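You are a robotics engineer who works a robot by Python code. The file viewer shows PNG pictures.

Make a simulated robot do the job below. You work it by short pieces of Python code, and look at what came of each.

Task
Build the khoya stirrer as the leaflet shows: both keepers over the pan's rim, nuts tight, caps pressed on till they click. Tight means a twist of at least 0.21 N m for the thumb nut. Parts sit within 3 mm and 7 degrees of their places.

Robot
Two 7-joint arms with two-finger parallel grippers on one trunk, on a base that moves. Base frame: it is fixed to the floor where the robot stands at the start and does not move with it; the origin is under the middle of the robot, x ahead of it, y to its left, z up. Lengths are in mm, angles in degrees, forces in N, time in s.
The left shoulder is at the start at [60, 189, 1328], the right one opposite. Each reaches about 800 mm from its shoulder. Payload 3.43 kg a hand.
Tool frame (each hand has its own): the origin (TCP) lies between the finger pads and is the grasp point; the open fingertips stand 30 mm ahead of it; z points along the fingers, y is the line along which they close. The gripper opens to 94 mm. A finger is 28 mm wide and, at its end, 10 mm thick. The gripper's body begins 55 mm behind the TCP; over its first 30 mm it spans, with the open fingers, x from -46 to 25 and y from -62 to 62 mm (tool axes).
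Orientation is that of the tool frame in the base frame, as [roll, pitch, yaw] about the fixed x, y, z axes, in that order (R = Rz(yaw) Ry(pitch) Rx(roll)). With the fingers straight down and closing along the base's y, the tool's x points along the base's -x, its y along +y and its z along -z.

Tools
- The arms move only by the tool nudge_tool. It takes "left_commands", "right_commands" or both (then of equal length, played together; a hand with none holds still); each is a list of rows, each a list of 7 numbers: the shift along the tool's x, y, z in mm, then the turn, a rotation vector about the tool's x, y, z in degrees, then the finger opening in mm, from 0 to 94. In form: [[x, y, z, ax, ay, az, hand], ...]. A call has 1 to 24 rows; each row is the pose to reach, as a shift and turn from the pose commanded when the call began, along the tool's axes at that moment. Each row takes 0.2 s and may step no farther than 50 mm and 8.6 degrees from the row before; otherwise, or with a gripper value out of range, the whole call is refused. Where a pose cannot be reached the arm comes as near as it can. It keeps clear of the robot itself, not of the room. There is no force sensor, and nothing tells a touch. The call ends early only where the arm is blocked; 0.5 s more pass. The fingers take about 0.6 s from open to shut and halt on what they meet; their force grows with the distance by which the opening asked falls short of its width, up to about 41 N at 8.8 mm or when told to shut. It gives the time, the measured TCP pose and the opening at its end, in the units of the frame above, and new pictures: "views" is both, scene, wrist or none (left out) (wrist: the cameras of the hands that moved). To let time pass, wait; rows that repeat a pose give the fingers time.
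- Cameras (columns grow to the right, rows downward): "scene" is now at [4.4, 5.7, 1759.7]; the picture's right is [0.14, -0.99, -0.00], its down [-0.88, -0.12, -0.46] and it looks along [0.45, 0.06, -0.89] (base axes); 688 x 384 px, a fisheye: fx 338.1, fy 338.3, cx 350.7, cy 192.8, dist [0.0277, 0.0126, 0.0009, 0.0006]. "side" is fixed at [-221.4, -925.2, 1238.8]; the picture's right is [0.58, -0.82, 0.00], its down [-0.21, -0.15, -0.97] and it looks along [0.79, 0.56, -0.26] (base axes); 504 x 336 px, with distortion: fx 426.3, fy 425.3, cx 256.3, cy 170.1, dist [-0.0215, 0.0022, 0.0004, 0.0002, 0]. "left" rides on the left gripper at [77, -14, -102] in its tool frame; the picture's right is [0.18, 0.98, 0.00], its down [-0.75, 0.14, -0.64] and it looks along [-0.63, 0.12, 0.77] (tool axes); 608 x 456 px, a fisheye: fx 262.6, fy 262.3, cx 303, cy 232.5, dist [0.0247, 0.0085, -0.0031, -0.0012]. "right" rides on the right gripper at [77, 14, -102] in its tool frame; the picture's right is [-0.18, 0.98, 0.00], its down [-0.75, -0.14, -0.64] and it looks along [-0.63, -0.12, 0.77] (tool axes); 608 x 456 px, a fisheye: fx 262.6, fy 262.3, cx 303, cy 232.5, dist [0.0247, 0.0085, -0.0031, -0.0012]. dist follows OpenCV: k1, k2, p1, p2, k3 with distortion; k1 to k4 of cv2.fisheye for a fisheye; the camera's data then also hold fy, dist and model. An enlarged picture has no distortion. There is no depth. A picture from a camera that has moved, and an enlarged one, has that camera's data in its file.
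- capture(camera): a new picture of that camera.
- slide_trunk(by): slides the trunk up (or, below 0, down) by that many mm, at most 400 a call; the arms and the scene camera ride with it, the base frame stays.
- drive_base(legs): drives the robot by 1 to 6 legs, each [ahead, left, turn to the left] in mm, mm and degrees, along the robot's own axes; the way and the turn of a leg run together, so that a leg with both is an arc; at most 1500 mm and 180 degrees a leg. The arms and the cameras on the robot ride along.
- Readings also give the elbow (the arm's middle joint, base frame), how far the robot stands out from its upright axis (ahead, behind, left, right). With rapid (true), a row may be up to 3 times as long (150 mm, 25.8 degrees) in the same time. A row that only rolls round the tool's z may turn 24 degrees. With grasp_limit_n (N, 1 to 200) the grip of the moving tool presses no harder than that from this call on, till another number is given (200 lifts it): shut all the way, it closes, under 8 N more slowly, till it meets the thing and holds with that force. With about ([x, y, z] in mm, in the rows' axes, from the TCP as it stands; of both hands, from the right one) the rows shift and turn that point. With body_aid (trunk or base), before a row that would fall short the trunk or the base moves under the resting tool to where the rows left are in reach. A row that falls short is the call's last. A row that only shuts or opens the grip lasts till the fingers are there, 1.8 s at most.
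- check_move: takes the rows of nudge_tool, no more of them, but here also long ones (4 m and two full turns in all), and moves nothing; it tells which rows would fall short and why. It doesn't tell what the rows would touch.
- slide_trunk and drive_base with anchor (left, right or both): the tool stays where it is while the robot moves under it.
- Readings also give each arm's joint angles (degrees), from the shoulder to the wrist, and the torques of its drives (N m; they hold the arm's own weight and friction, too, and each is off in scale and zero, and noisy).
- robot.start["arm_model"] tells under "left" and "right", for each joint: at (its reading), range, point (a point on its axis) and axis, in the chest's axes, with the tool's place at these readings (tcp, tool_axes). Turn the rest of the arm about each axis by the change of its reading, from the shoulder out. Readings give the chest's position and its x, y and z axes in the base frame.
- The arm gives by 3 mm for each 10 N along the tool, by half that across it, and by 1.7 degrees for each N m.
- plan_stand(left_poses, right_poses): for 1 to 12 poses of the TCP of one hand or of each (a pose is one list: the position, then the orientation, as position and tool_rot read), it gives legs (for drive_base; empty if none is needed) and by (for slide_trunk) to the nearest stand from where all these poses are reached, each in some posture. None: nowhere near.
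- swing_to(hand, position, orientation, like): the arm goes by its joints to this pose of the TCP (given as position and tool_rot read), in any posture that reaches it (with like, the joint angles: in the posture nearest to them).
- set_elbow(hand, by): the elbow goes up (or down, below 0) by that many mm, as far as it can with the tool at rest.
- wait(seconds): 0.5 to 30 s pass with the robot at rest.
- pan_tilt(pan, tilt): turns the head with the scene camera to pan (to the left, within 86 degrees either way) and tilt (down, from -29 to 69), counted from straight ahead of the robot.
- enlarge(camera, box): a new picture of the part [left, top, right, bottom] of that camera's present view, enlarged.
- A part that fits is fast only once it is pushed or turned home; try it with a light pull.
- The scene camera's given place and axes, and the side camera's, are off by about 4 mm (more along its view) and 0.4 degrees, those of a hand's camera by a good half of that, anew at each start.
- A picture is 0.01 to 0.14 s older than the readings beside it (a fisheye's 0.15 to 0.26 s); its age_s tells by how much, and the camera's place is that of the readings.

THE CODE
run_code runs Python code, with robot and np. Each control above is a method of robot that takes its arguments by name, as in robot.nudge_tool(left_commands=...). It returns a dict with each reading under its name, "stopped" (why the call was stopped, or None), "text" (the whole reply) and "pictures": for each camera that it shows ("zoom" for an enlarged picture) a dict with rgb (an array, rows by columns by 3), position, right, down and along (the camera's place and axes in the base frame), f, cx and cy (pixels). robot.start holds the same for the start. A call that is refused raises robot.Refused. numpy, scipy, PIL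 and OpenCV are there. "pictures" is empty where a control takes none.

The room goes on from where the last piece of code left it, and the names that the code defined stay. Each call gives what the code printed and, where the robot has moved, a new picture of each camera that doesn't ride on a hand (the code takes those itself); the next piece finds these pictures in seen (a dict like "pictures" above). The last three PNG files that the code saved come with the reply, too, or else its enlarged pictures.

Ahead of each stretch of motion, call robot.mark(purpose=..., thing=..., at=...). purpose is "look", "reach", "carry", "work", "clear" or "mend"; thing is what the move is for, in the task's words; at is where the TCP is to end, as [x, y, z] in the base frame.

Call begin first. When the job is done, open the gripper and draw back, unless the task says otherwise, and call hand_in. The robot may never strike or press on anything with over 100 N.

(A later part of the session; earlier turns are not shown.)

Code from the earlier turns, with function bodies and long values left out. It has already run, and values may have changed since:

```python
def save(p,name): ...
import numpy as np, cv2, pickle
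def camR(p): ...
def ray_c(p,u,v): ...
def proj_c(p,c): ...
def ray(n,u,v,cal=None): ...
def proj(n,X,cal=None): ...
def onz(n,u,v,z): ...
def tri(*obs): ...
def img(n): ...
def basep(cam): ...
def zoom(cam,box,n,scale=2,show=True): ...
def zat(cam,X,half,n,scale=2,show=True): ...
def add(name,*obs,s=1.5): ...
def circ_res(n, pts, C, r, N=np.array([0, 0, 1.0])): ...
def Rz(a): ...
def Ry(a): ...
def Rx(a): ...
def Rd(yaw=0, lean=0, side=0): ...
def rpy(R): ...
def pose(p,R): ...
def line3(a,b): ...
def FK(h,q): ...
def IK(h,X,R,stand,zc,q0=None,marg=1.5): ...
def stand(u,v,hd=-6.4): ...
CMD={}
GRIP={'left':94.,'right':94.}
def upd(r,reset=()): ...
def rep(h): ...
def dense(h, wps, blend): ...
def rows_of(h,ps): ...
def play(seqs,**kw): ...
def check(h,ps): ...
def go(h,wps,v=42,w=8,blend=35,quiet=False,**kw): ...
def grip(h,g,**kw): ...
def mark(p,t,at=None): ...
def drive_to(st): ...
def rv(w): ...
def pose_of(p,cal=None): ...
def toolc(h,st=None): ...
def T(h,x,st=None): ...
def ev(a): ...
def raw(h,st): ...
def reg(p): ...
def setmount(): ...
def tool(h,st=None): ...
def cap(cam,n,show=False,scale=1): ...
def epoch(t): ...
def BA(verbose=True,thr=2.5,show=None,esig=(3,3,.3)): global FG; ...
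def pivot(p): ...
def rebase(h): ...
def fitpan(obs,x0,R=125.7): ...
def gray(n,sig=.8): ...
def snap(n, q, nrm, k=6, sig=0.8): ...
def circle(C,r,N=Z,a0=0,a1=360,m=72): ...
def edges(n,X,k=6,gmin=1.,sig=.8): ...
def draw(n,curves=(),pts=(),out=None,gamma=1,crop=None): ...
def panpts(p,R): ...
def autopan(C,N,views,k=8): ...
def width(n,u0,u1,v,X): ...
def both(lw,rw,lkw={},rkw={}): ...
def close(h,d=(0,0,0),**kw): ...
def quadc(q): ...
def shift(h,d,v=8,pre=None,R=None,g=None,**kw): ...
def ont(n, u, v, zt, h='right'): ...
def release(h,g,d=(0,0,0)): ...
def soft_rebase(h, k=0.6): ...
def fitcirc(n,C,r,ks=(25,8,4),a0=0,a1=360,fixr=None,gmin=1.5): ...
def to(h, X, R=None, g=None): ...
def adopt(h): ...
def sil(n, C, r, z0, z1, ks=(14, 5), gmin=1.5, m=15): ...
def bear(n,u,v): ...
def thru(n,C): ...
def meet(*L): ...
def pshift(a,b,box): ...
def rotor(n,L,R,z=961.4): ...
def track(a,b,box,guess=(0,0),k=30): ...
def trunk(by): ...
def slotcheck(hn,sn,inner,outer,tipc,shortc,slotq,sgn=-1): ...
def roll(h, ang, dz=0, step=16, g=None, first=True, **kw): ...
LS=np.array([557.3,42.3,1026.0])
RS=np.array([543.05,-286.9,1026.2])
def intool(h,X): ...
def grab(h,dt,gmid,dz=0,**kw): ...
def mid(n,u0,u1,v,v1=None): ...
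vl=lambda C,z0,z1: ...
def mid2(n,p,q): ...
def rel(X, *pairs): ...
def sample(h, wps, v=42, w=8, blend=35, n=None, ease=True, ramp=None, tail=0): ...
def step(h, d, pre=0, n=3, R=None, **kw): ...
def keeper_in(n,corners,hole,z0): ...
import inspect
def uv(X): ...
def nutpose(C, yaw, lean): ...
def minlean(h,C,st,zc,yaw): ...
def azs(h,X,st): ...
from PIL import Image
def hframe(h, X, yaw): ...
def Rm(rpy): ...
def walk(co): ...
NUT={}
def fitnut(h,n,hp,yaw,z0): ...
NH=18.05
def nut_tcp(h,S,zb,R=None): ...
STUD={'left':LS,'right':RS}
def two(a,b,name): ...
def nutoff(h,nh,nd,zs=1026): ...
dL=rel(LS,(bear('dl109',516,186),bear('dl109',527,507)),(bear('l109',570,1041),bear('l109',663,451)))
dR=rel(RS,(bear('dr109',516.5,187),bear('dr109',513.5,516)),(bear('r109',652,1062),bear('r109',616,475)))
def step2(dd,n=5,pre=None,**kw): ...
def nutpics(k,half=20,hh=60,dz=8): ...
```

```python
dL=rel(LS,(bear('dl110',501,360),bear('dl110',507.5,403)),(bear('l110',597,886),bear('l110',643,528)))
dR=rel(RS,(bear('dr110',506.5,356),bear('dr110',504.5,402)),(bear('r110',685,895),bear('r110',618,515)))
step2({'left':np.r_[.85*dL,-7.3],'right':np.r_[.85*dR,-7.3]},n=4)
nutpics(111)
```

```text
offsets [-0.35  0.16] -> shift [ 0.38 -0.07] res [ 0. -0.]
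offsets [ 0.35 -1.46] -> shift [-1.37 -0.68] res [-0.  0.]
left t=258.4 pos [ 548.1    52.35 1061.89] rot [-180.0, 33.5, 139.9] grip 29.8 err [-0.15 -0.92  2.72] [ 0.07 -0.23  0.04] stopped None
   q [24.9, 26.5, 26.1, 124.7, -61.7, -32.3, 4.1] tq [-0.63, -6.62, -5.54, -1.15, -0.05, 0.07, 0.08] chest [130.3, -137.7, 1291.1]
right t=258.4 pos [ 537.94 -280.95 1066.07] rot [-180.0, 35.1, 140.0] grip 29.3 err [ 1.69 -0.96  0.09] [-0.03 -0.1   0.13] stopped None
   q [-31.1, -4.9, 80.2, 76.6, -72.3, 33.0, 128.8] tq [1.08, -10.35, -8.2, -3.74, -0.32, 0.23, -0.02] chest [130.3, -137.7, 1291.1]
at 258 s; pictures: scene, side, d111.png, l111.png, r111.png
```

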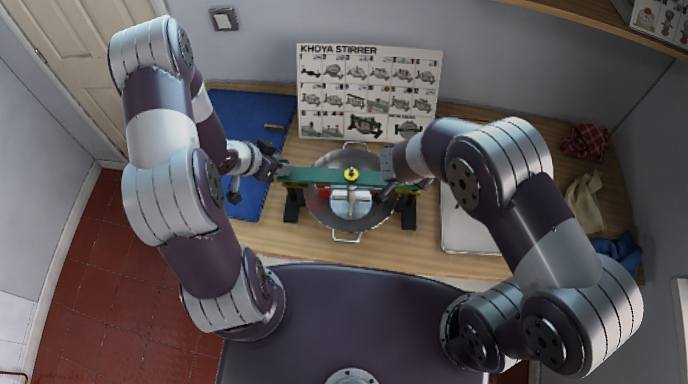

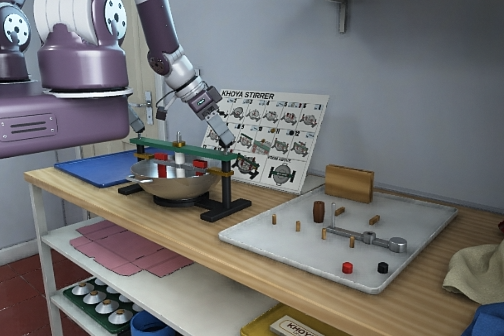

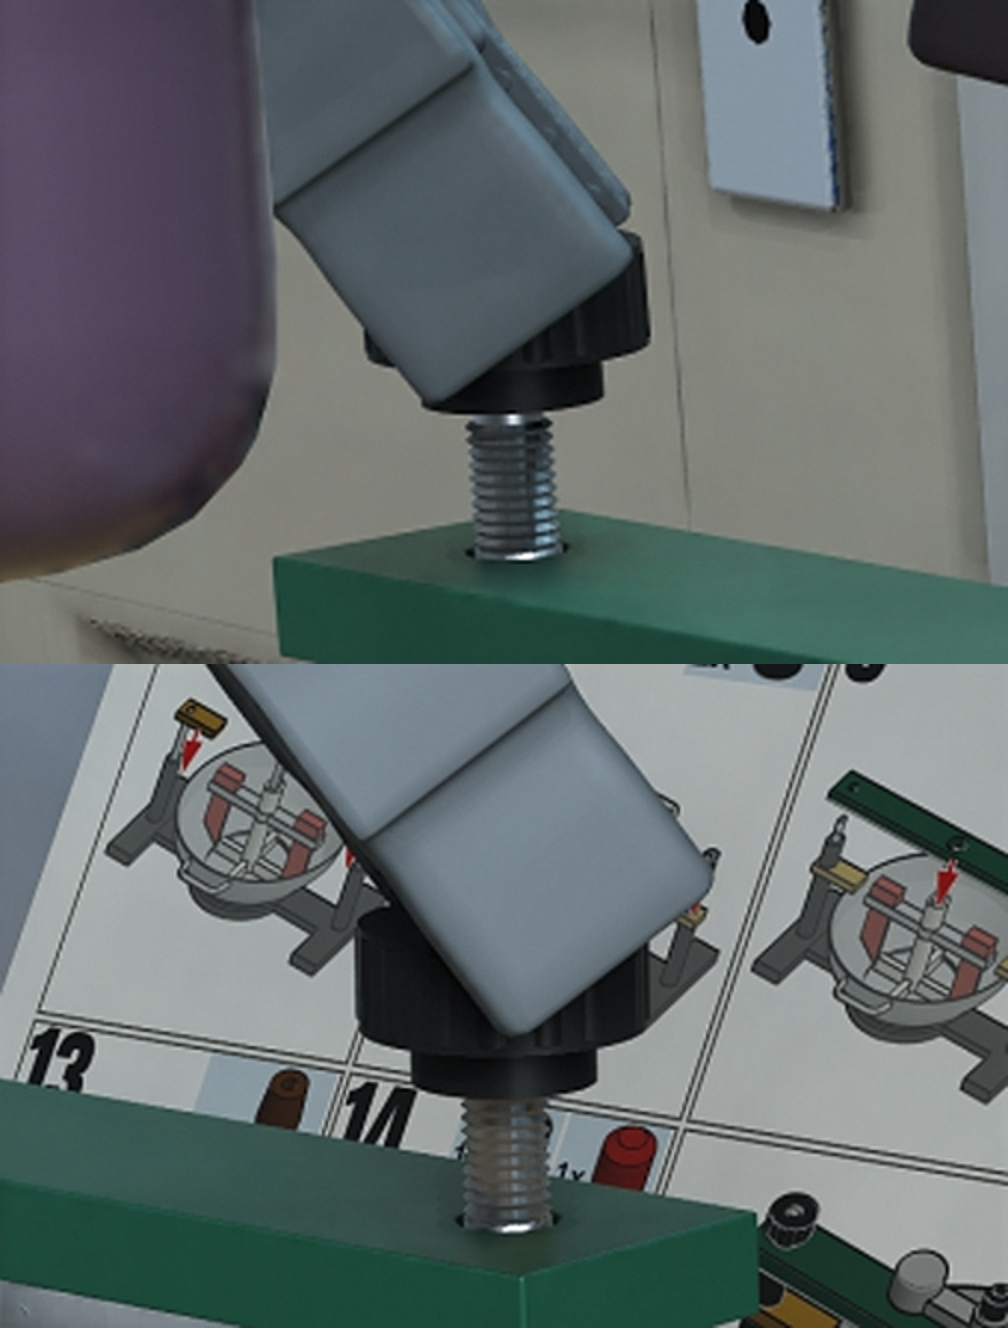

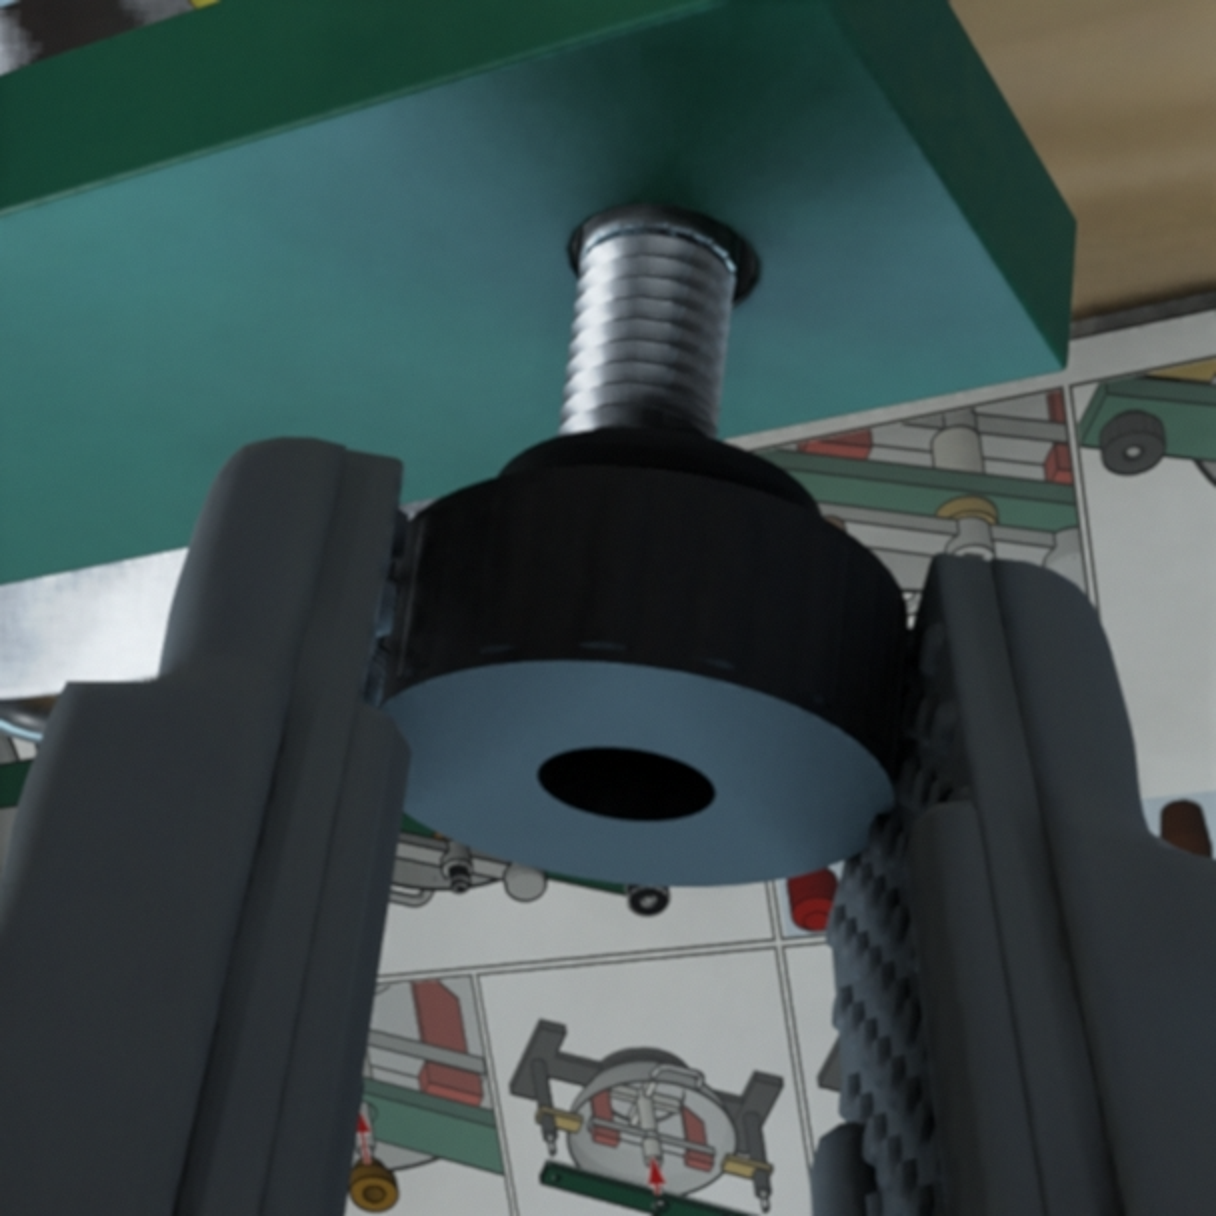

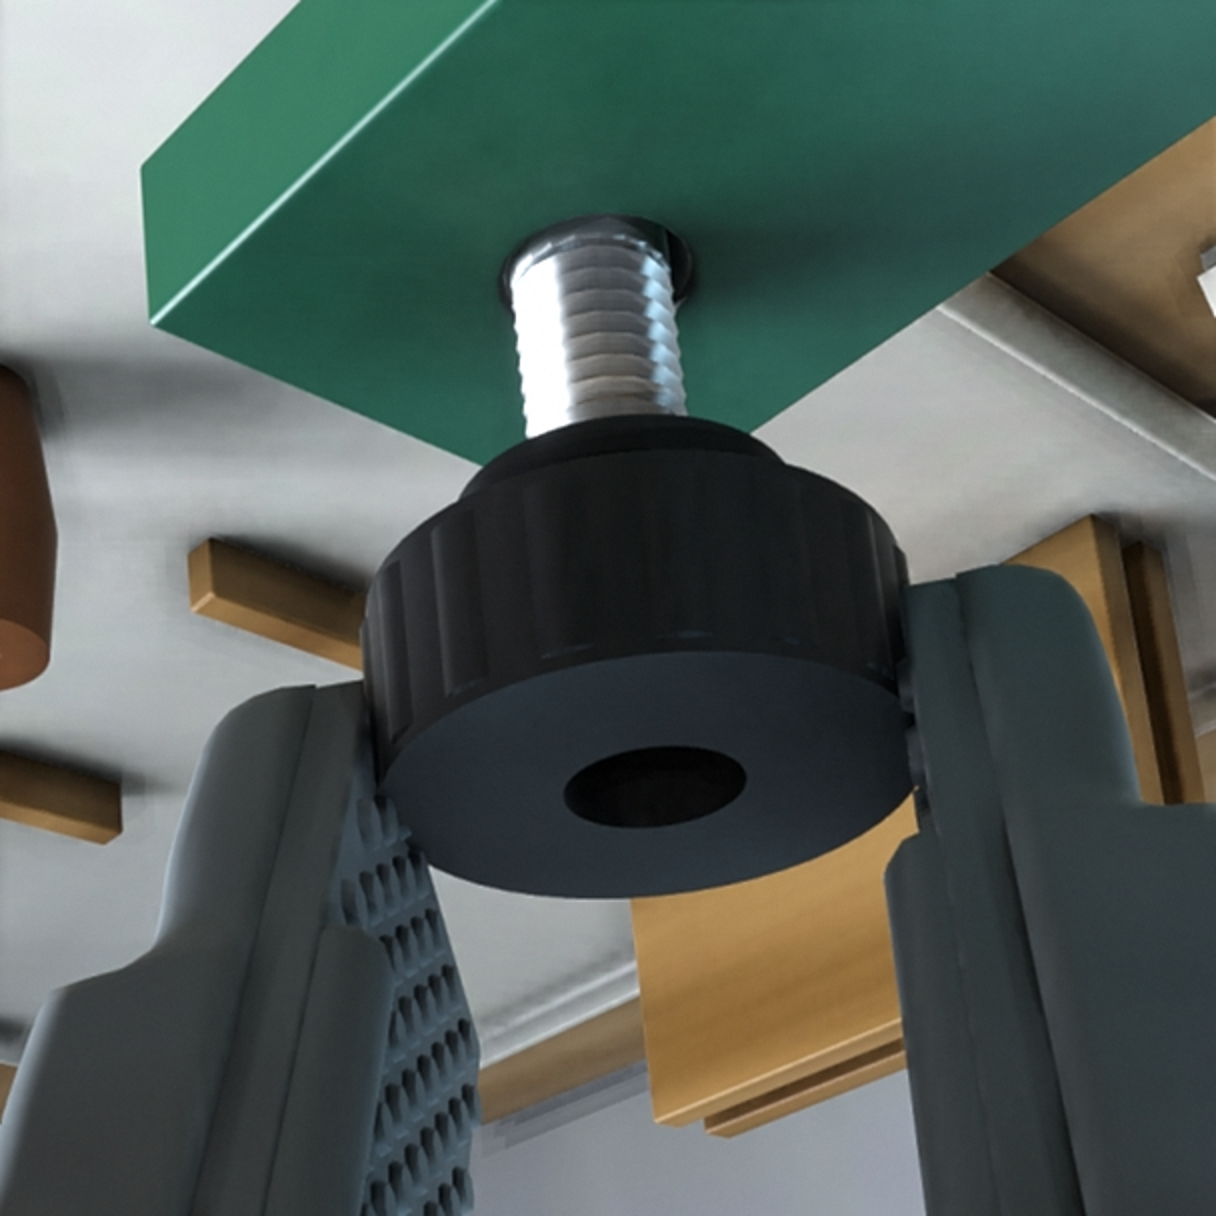

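```python
def studline(n,S,z0=1012,z1=1018): return sil(n,S,4.9,z0,z1,ks=(25,10,6),m=21)
sl=studline('l111',LS+[0,2,0]); sr=studline('r111',RS+[0,2,0])
dL=rel(LS,(bear('dl111',513,398),bear('dl111',507.5,403)),(bear('l111',626,784),bear('l111',641,428)))
dL=rel(LS,(bear('dl111',513,398),bear('dl111',507.5,403)),(bear('l111',626,784),sl))
dR=rel(RS,(bear('dr111',504.5,417),bear('dr111',504.5,402)),(bear('r111',655,787),bear('r111',605,420)))
dR=rel(RS,(bear('dr111',504.5,417),bear('dr111',504.5,402)),(bear('r111',655,787),sr))
# hub (bottom) centre lines
for h,n in (('left','l111'),('right','r111')):
    Nb=T(h,NUT[h][0])-[0,0,NH]
    f=fitcirc(n,Nb,10.4,ks=(20,8,4),a0=-40+180-50,a1=-40+180+50,fixr=10.4,gmin=.5); print(h,f)
    print(rel(STUD[h],(bear('d'+n,*( (513,398) if h=='left' else (504.5,417))),bear('d'+n,507.5 if h=='left' else 504.5,403)),(thru(n,f[0]),sl if h=='left' else sr)))
```

```text
numpy/_core/fromnumeric.py:3860: RuntimeWarning: Mean of empty slice.
  return _methods._mean(a, axis=axis, dtype=dtype,
numpy/_core/_methods.py:144: RuntimeWarning: invalid value encountered in scalar divide
  ret = ret.dtype.type(ret / rcount)
  sil l111 r nan mad [nan nan] 0
  sil r111 r 4.80 mad [0.04 0.04] 42
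offsets [ 0.66 -1.71] -> shift [-1.62 -0.96] res [-0. -0.]
offsets [0.66  nan] -> shift [nan nan] res [nan nan]
offsets [-0.04 -0.48] -> shift [-0.34 -0.34] res [0. 0.]
offsets [-0.04 -0.43] -> shift [-0.3  -0.31] res [0. 0.]
left (array([ 558.36,   43.71, 1025.62]), np.float64(10.398990618596425), 67, np.float64(0.2552152935658051))
offsets [0.66  nan] -> shift [nan nan] res [nan nan]
[nan nan]
right (array([ 545.02, -286.94, 1024.25]), np.float64(10.400373601420998), 72, np.float64(0.23176823309165293))
offsets [-0.04 -0.43] -> shift [-0.31 -0.31] res [-0.  0.]
[-0.31 -0.31]
at 258 s; pictures: none, as the robot has not moved
```

```python
cl,R1=CMD['left']; cr,R2=CMD['right']
a_=np.array([-1.3,-.75,0]); b_=np.array([-.25,-.25,0])
seq={'left':[(cl+a_+[0,0,z],R1,0) for z in (2.6,1.6,.4,0,0)],'right':[(cr+b_+[0,0,z],R2,0) for z in (0,-1.6,-3.4,-3.95,-4)]}
play(seq); rep('left'); rep('right')
nutpics(112)
```

```text
left t=259.5 pos [ 547.     49.91 1060.05] rot [-179.8, 33.3, 139.9] grip 29.8 err [ 0.05 -2.61  0.88] [ 0.07 -0.03 -0.1 ] stopped None
   q [24.5, 26.6, 26.7, 124.6, -60.8, -32.2, 3.5] tq [0.3, -8.02, -7.26, -1.69, -0.02, -0.86, 0.07] chest [130.8, -137.5, 1291.0]
right t=259.5 pos [ 537.26 -280.32 1062.28] rot [-180.0, 35.2, 139.7] grip 29.3 err [ 1.25 -0.08  0.3 ] [-0.04 -0.09 -0.05] stopped None
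   q [-31.2, -4.5, 80.9, 75.9, -72.8, 32.9, 129.6] tq [0.95, -10.23, -8.33, -3.51, -0.3, 0.21, -0.07] chest [130.8, -137.5, 1291.0]
at 260 s; pictures: scene, side, d112.png, l112.png, r112.png
```

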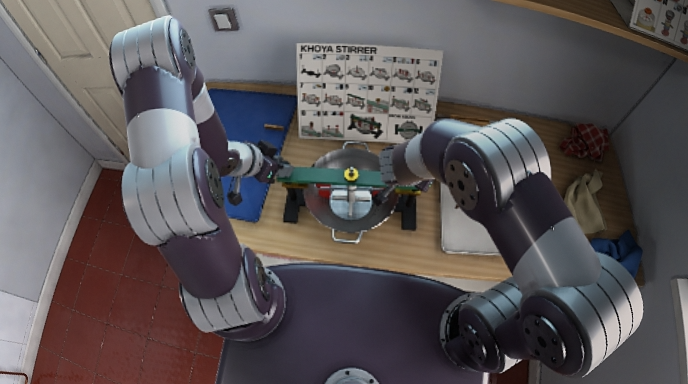

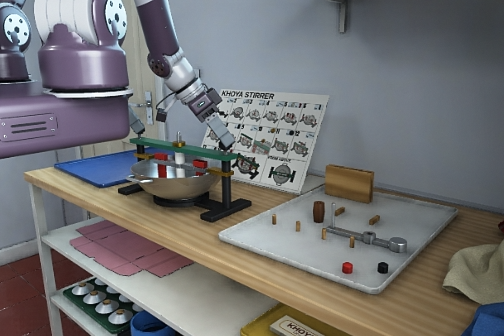

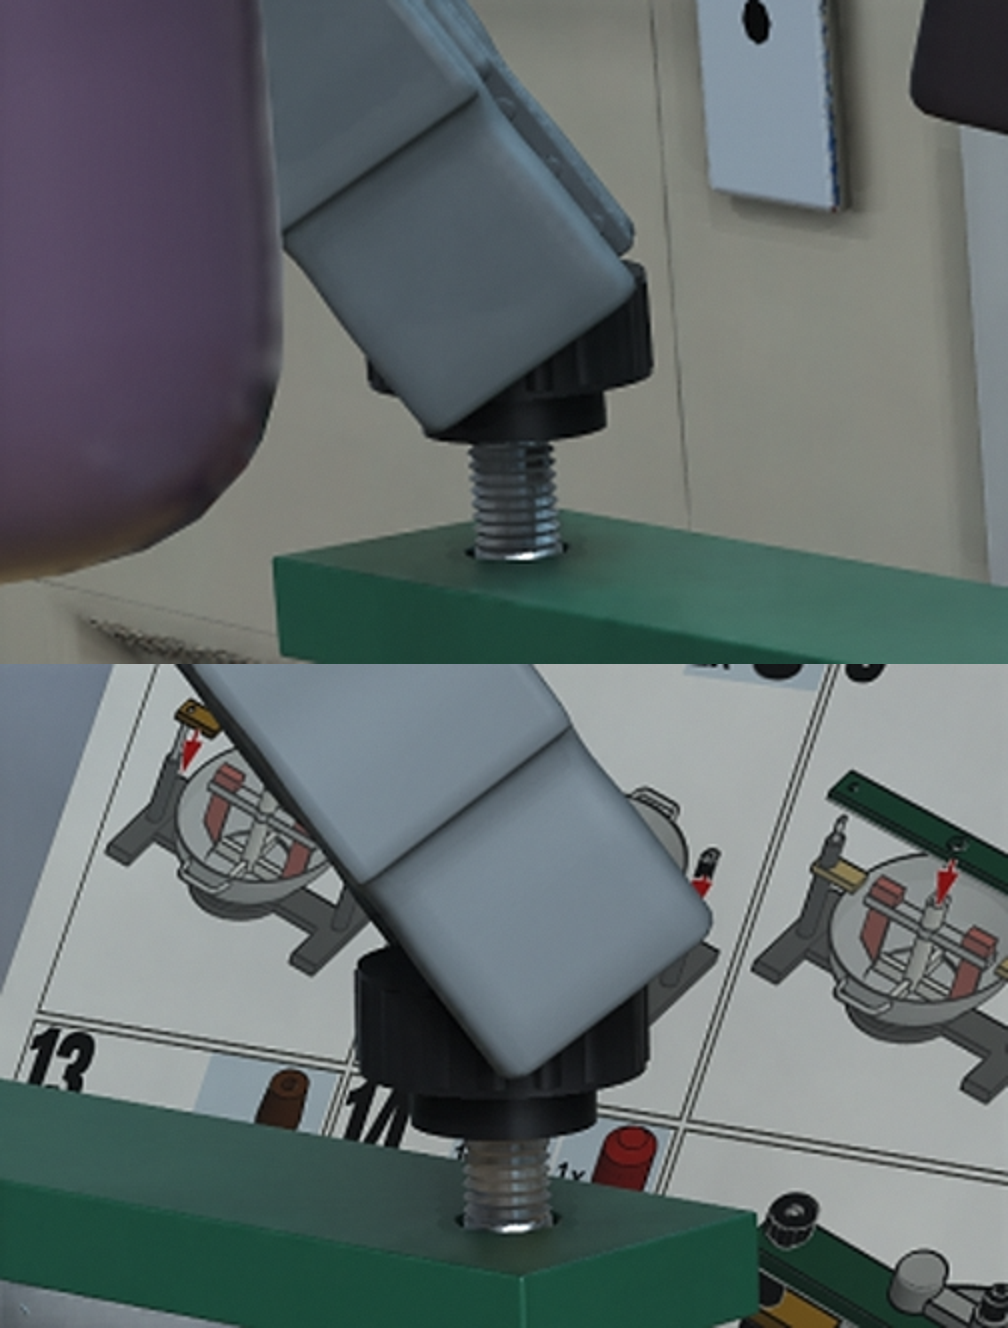

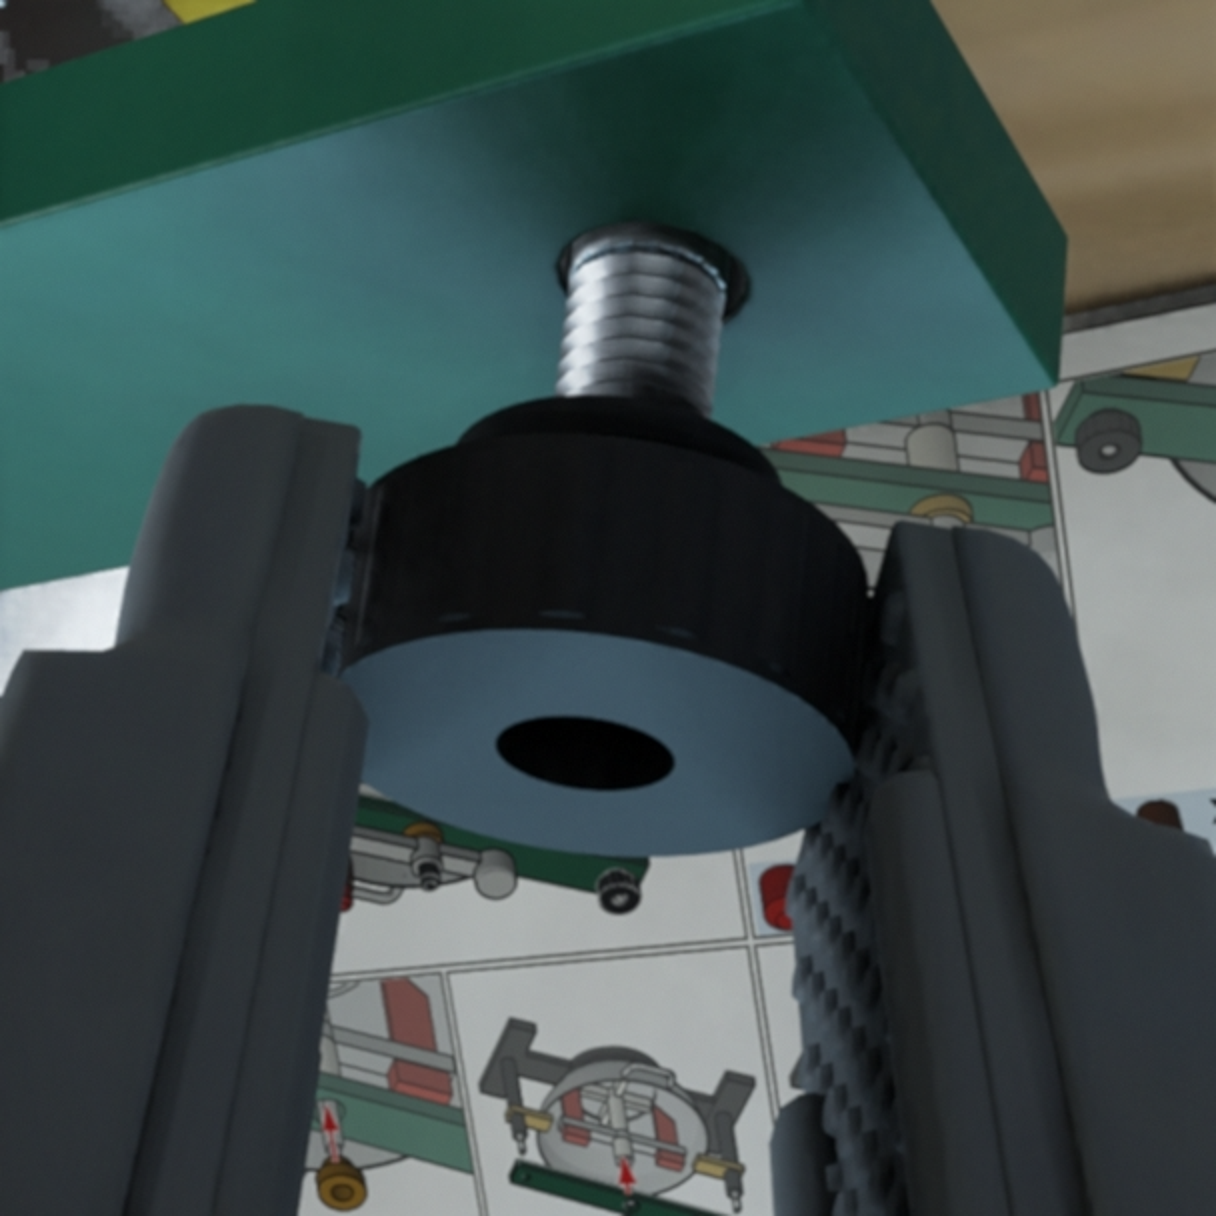

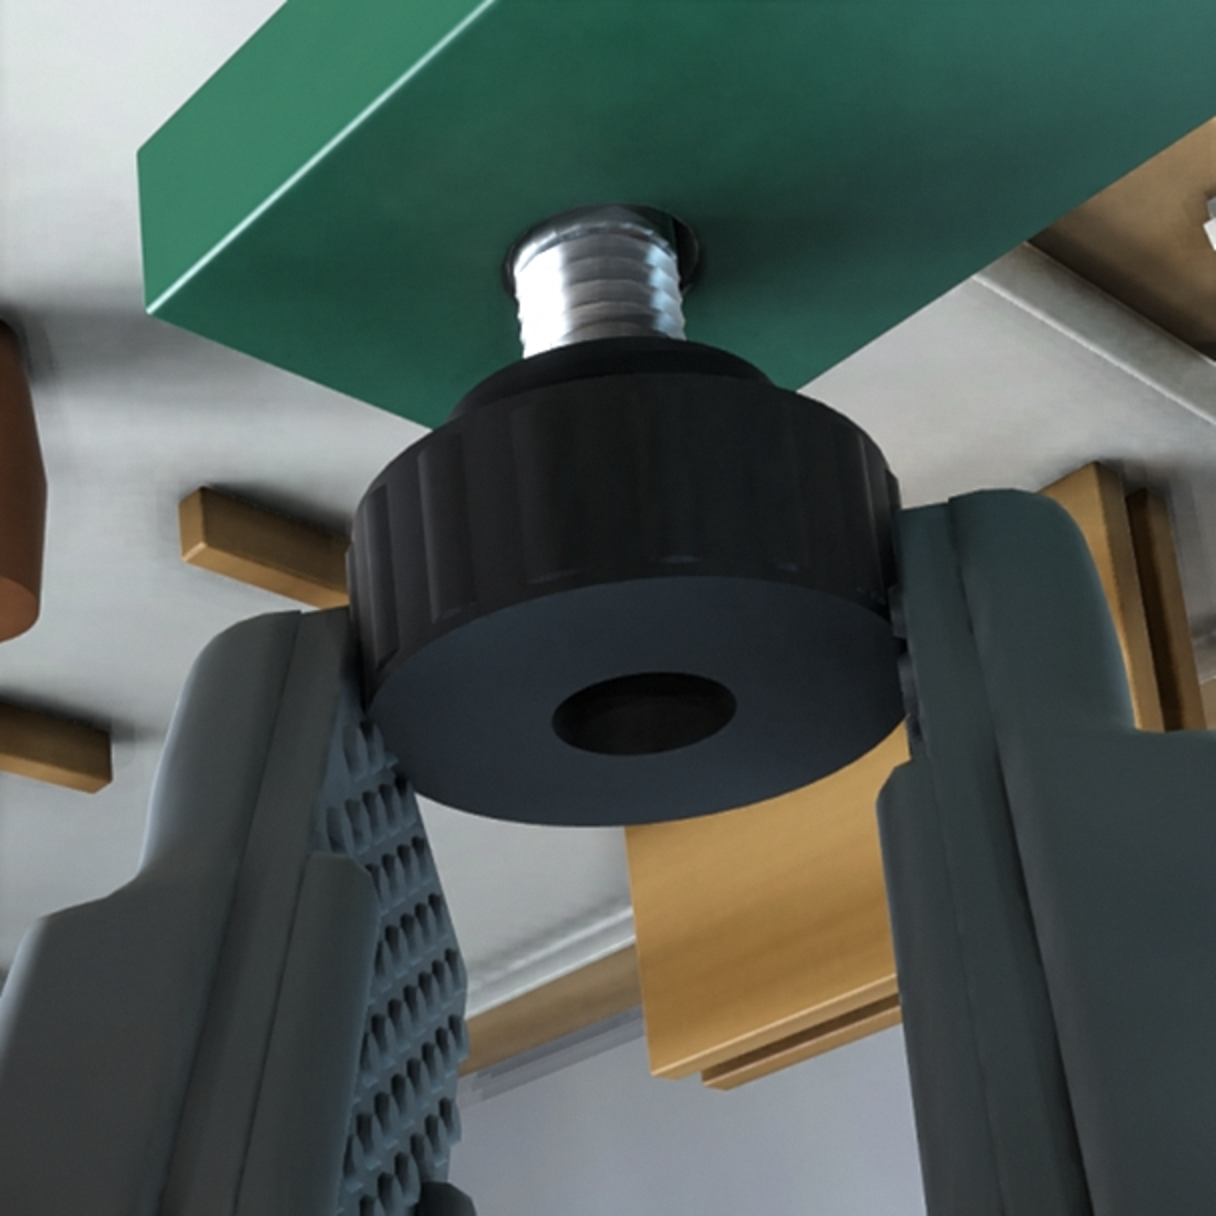

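```python
dL=rel(LS,(bear('dl112',515.5,426),bear('dl112',512,470)),(bear('l112',586,753),bear('l112',636,385)))
dR=rel(RS,(bear('dr112',504.5,456),bear('dr112',507,510)),(bear('r112',645,714),bear('r112',603,335)))
step2({'left':np.r_[.7*dL,-5.5],'right':np.r_[0,0,-4.5]},n=4)
nutpics(113)
```

```text
offsets [0.78 0.34] -> shift [-0.43  0.72] res [0. 0.]
offsets [-0.12  0.07] -> shift [ 0.14 -0.04] res [-0.  0.]
left t=260.6 pos [ 546.92   50.95 1053.87] rot [-179.7, 33.4, 140.0] grip 29.8 err [ 0.27 -2.08  0.19] [ 0.1  -0.01  0.02] stopped None
   q [24.9, 27.4, 27.4, 123.8, -60.2, -32.7, 2.3] tq [0.54, -7.72, -7.38, -1.89, 0.06, -0.43, 0.1] chest [130.9, -137.6, 1291.0]
right t=260.6 pos [ 538.08 -280.91 1057.14] rot [179.8, 35.2, 140.1] grip 29.6 err [ 2.07 -0.67 -0.34] [ 0.07 -0.05  0.18] stopped None
   q [-31.0, -4.0, 81.5, 75.1, -73.5, 32.7, 130.2] tq [1.74, -10.0, -7.79, -3.45, -0.23, 0.48, -0.06] chest [130.9, -137.6, 1291.0]
at 261 s; pictures: scene, side, d113.png, l113.png, r113.png
```

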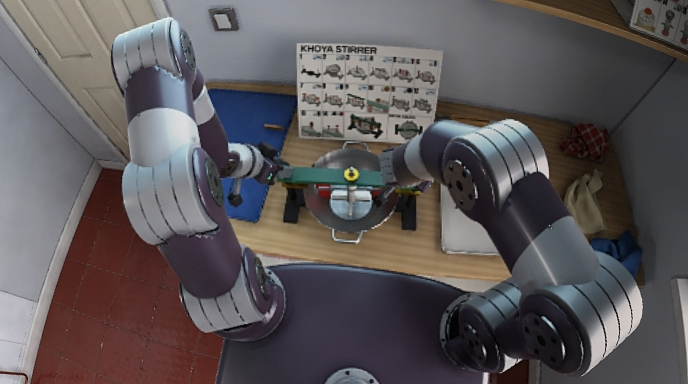

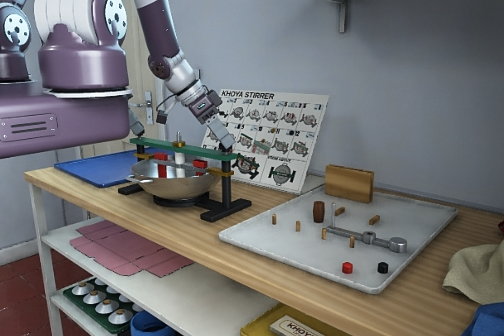

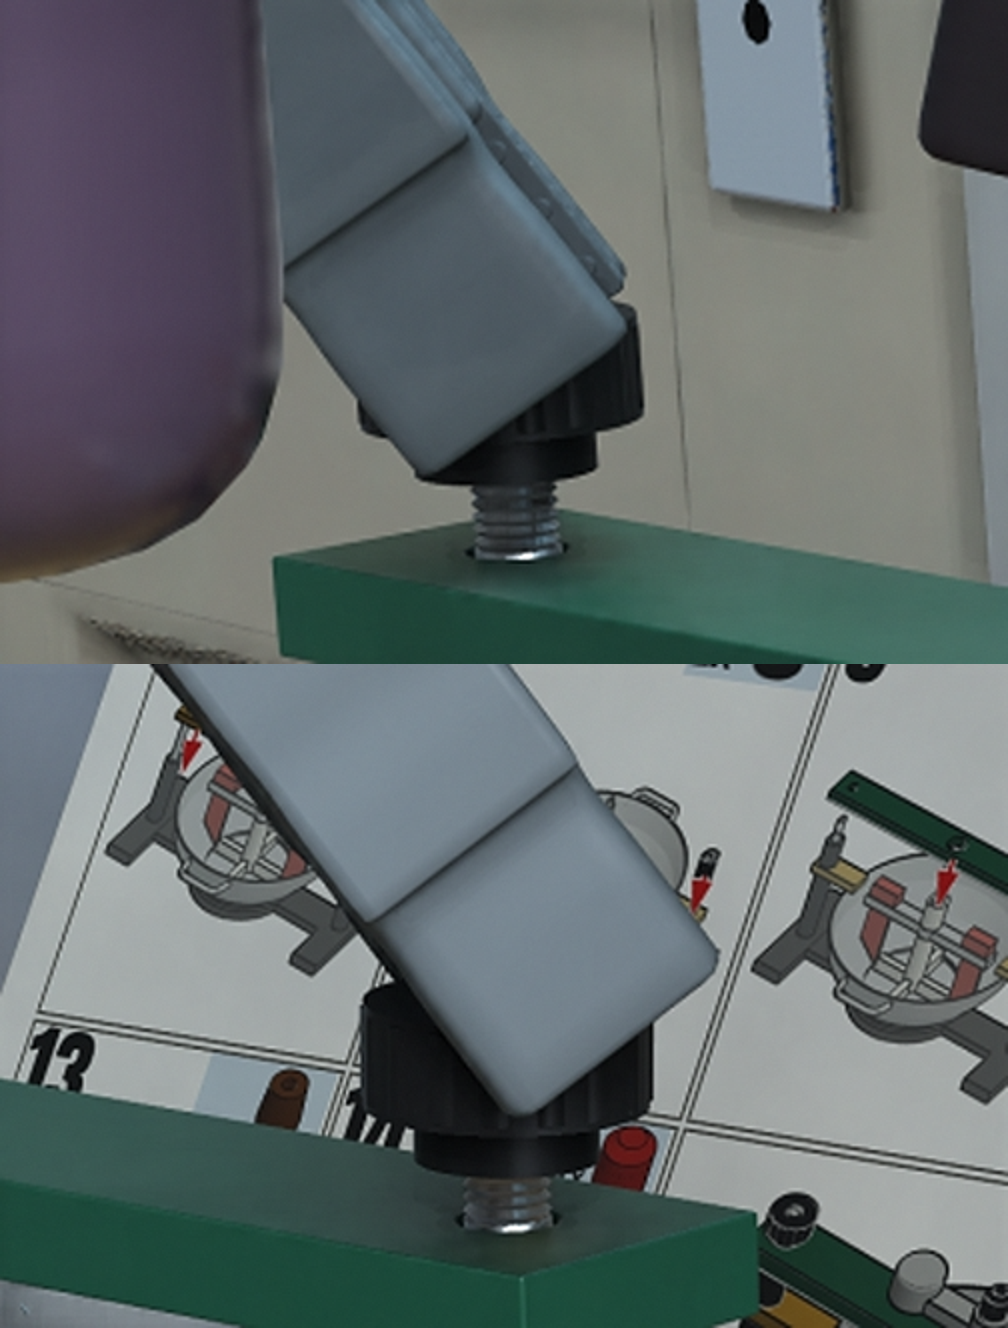

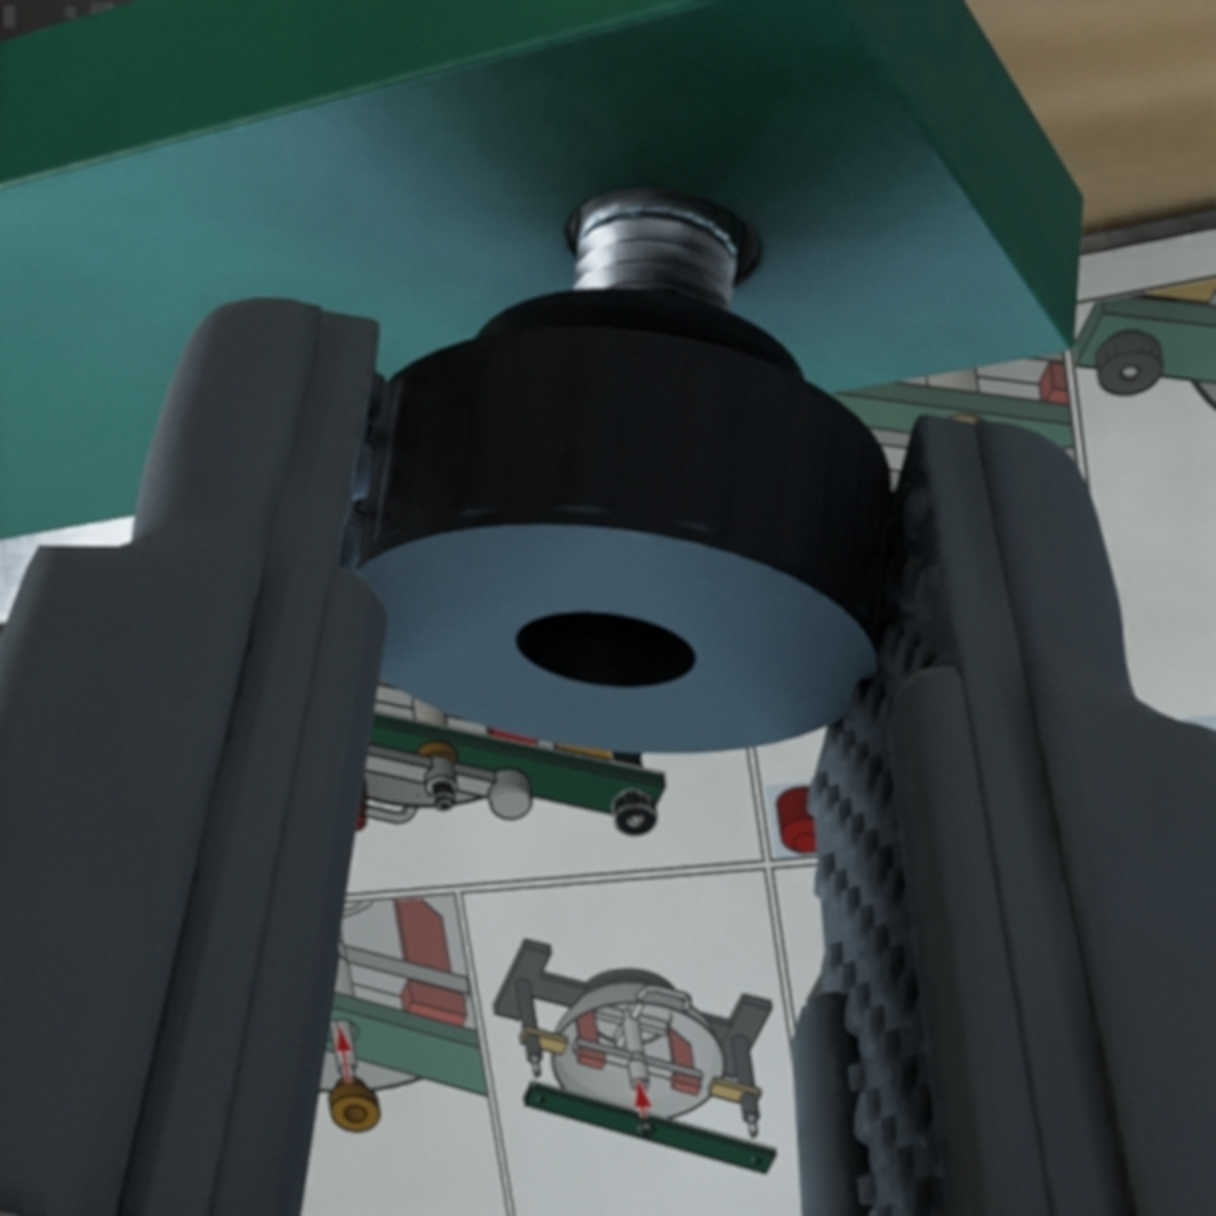

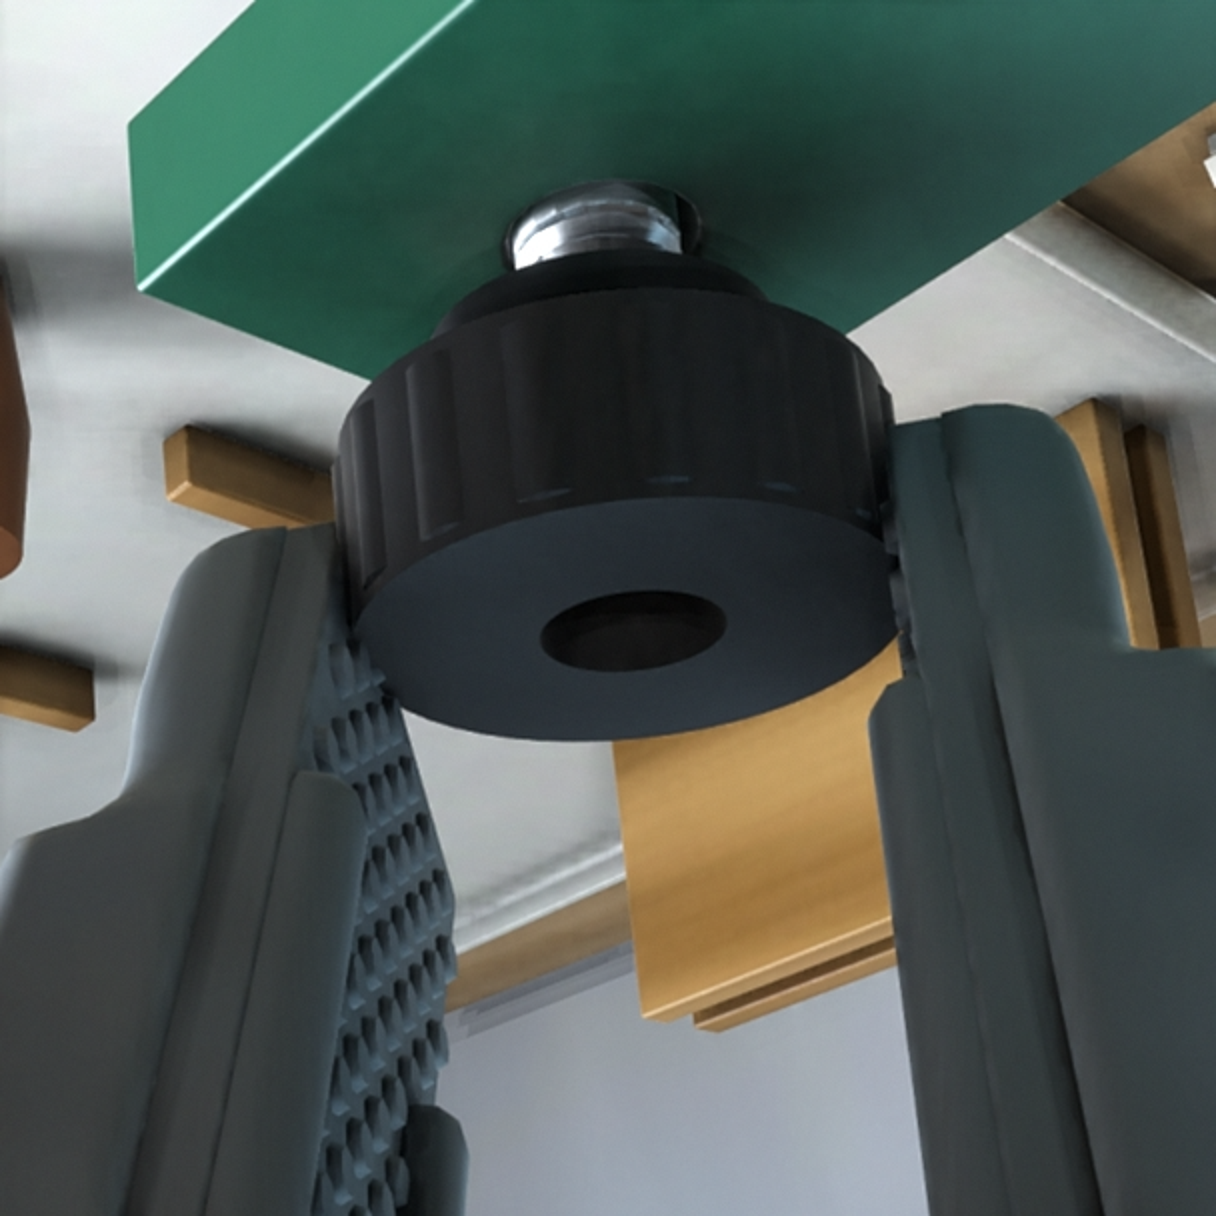

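```python
step2({'left':[0,0,-6.0],'right':[0,0,-4.3]},n=4)
nutpics(114)
```

```text
left t=261.5 pos [ 547.12   50.88 1051.69] rot [-179.9, 33.6, 139.8] grip 29.7 err [ 0.47 -2.14  4.02] [-0.07 -0.31 -0.17] stopped None
   q [24.8, 27.9, 28.1, 123.2, -59.4, -33.2, 1.3] tq [2.35, -5.5, -5.31, -2.1, 0.49, 1.17, 0.1] chest [128.5, -137.5, 1291.2]
right t=261.5 pos [ 535.92 -279.36 1056.28] rot [180.0, 35.3, 140.1] grip 29.6 err [-0.08  0.88  3.1 ] [-0.09 -0.31  0.22] stopped None
   q [-31.1, -3.7, 81.9, 74.5, -73.9, 32.7, 130.6] tq [1.75, -6.74, -5.1, -0.97, 0.43, 0.38, -0.05] chest [128.5, -137.5, 1291.2]
at 262 s; pictures: scene, side, d114.png, l114.png, r114.png
```

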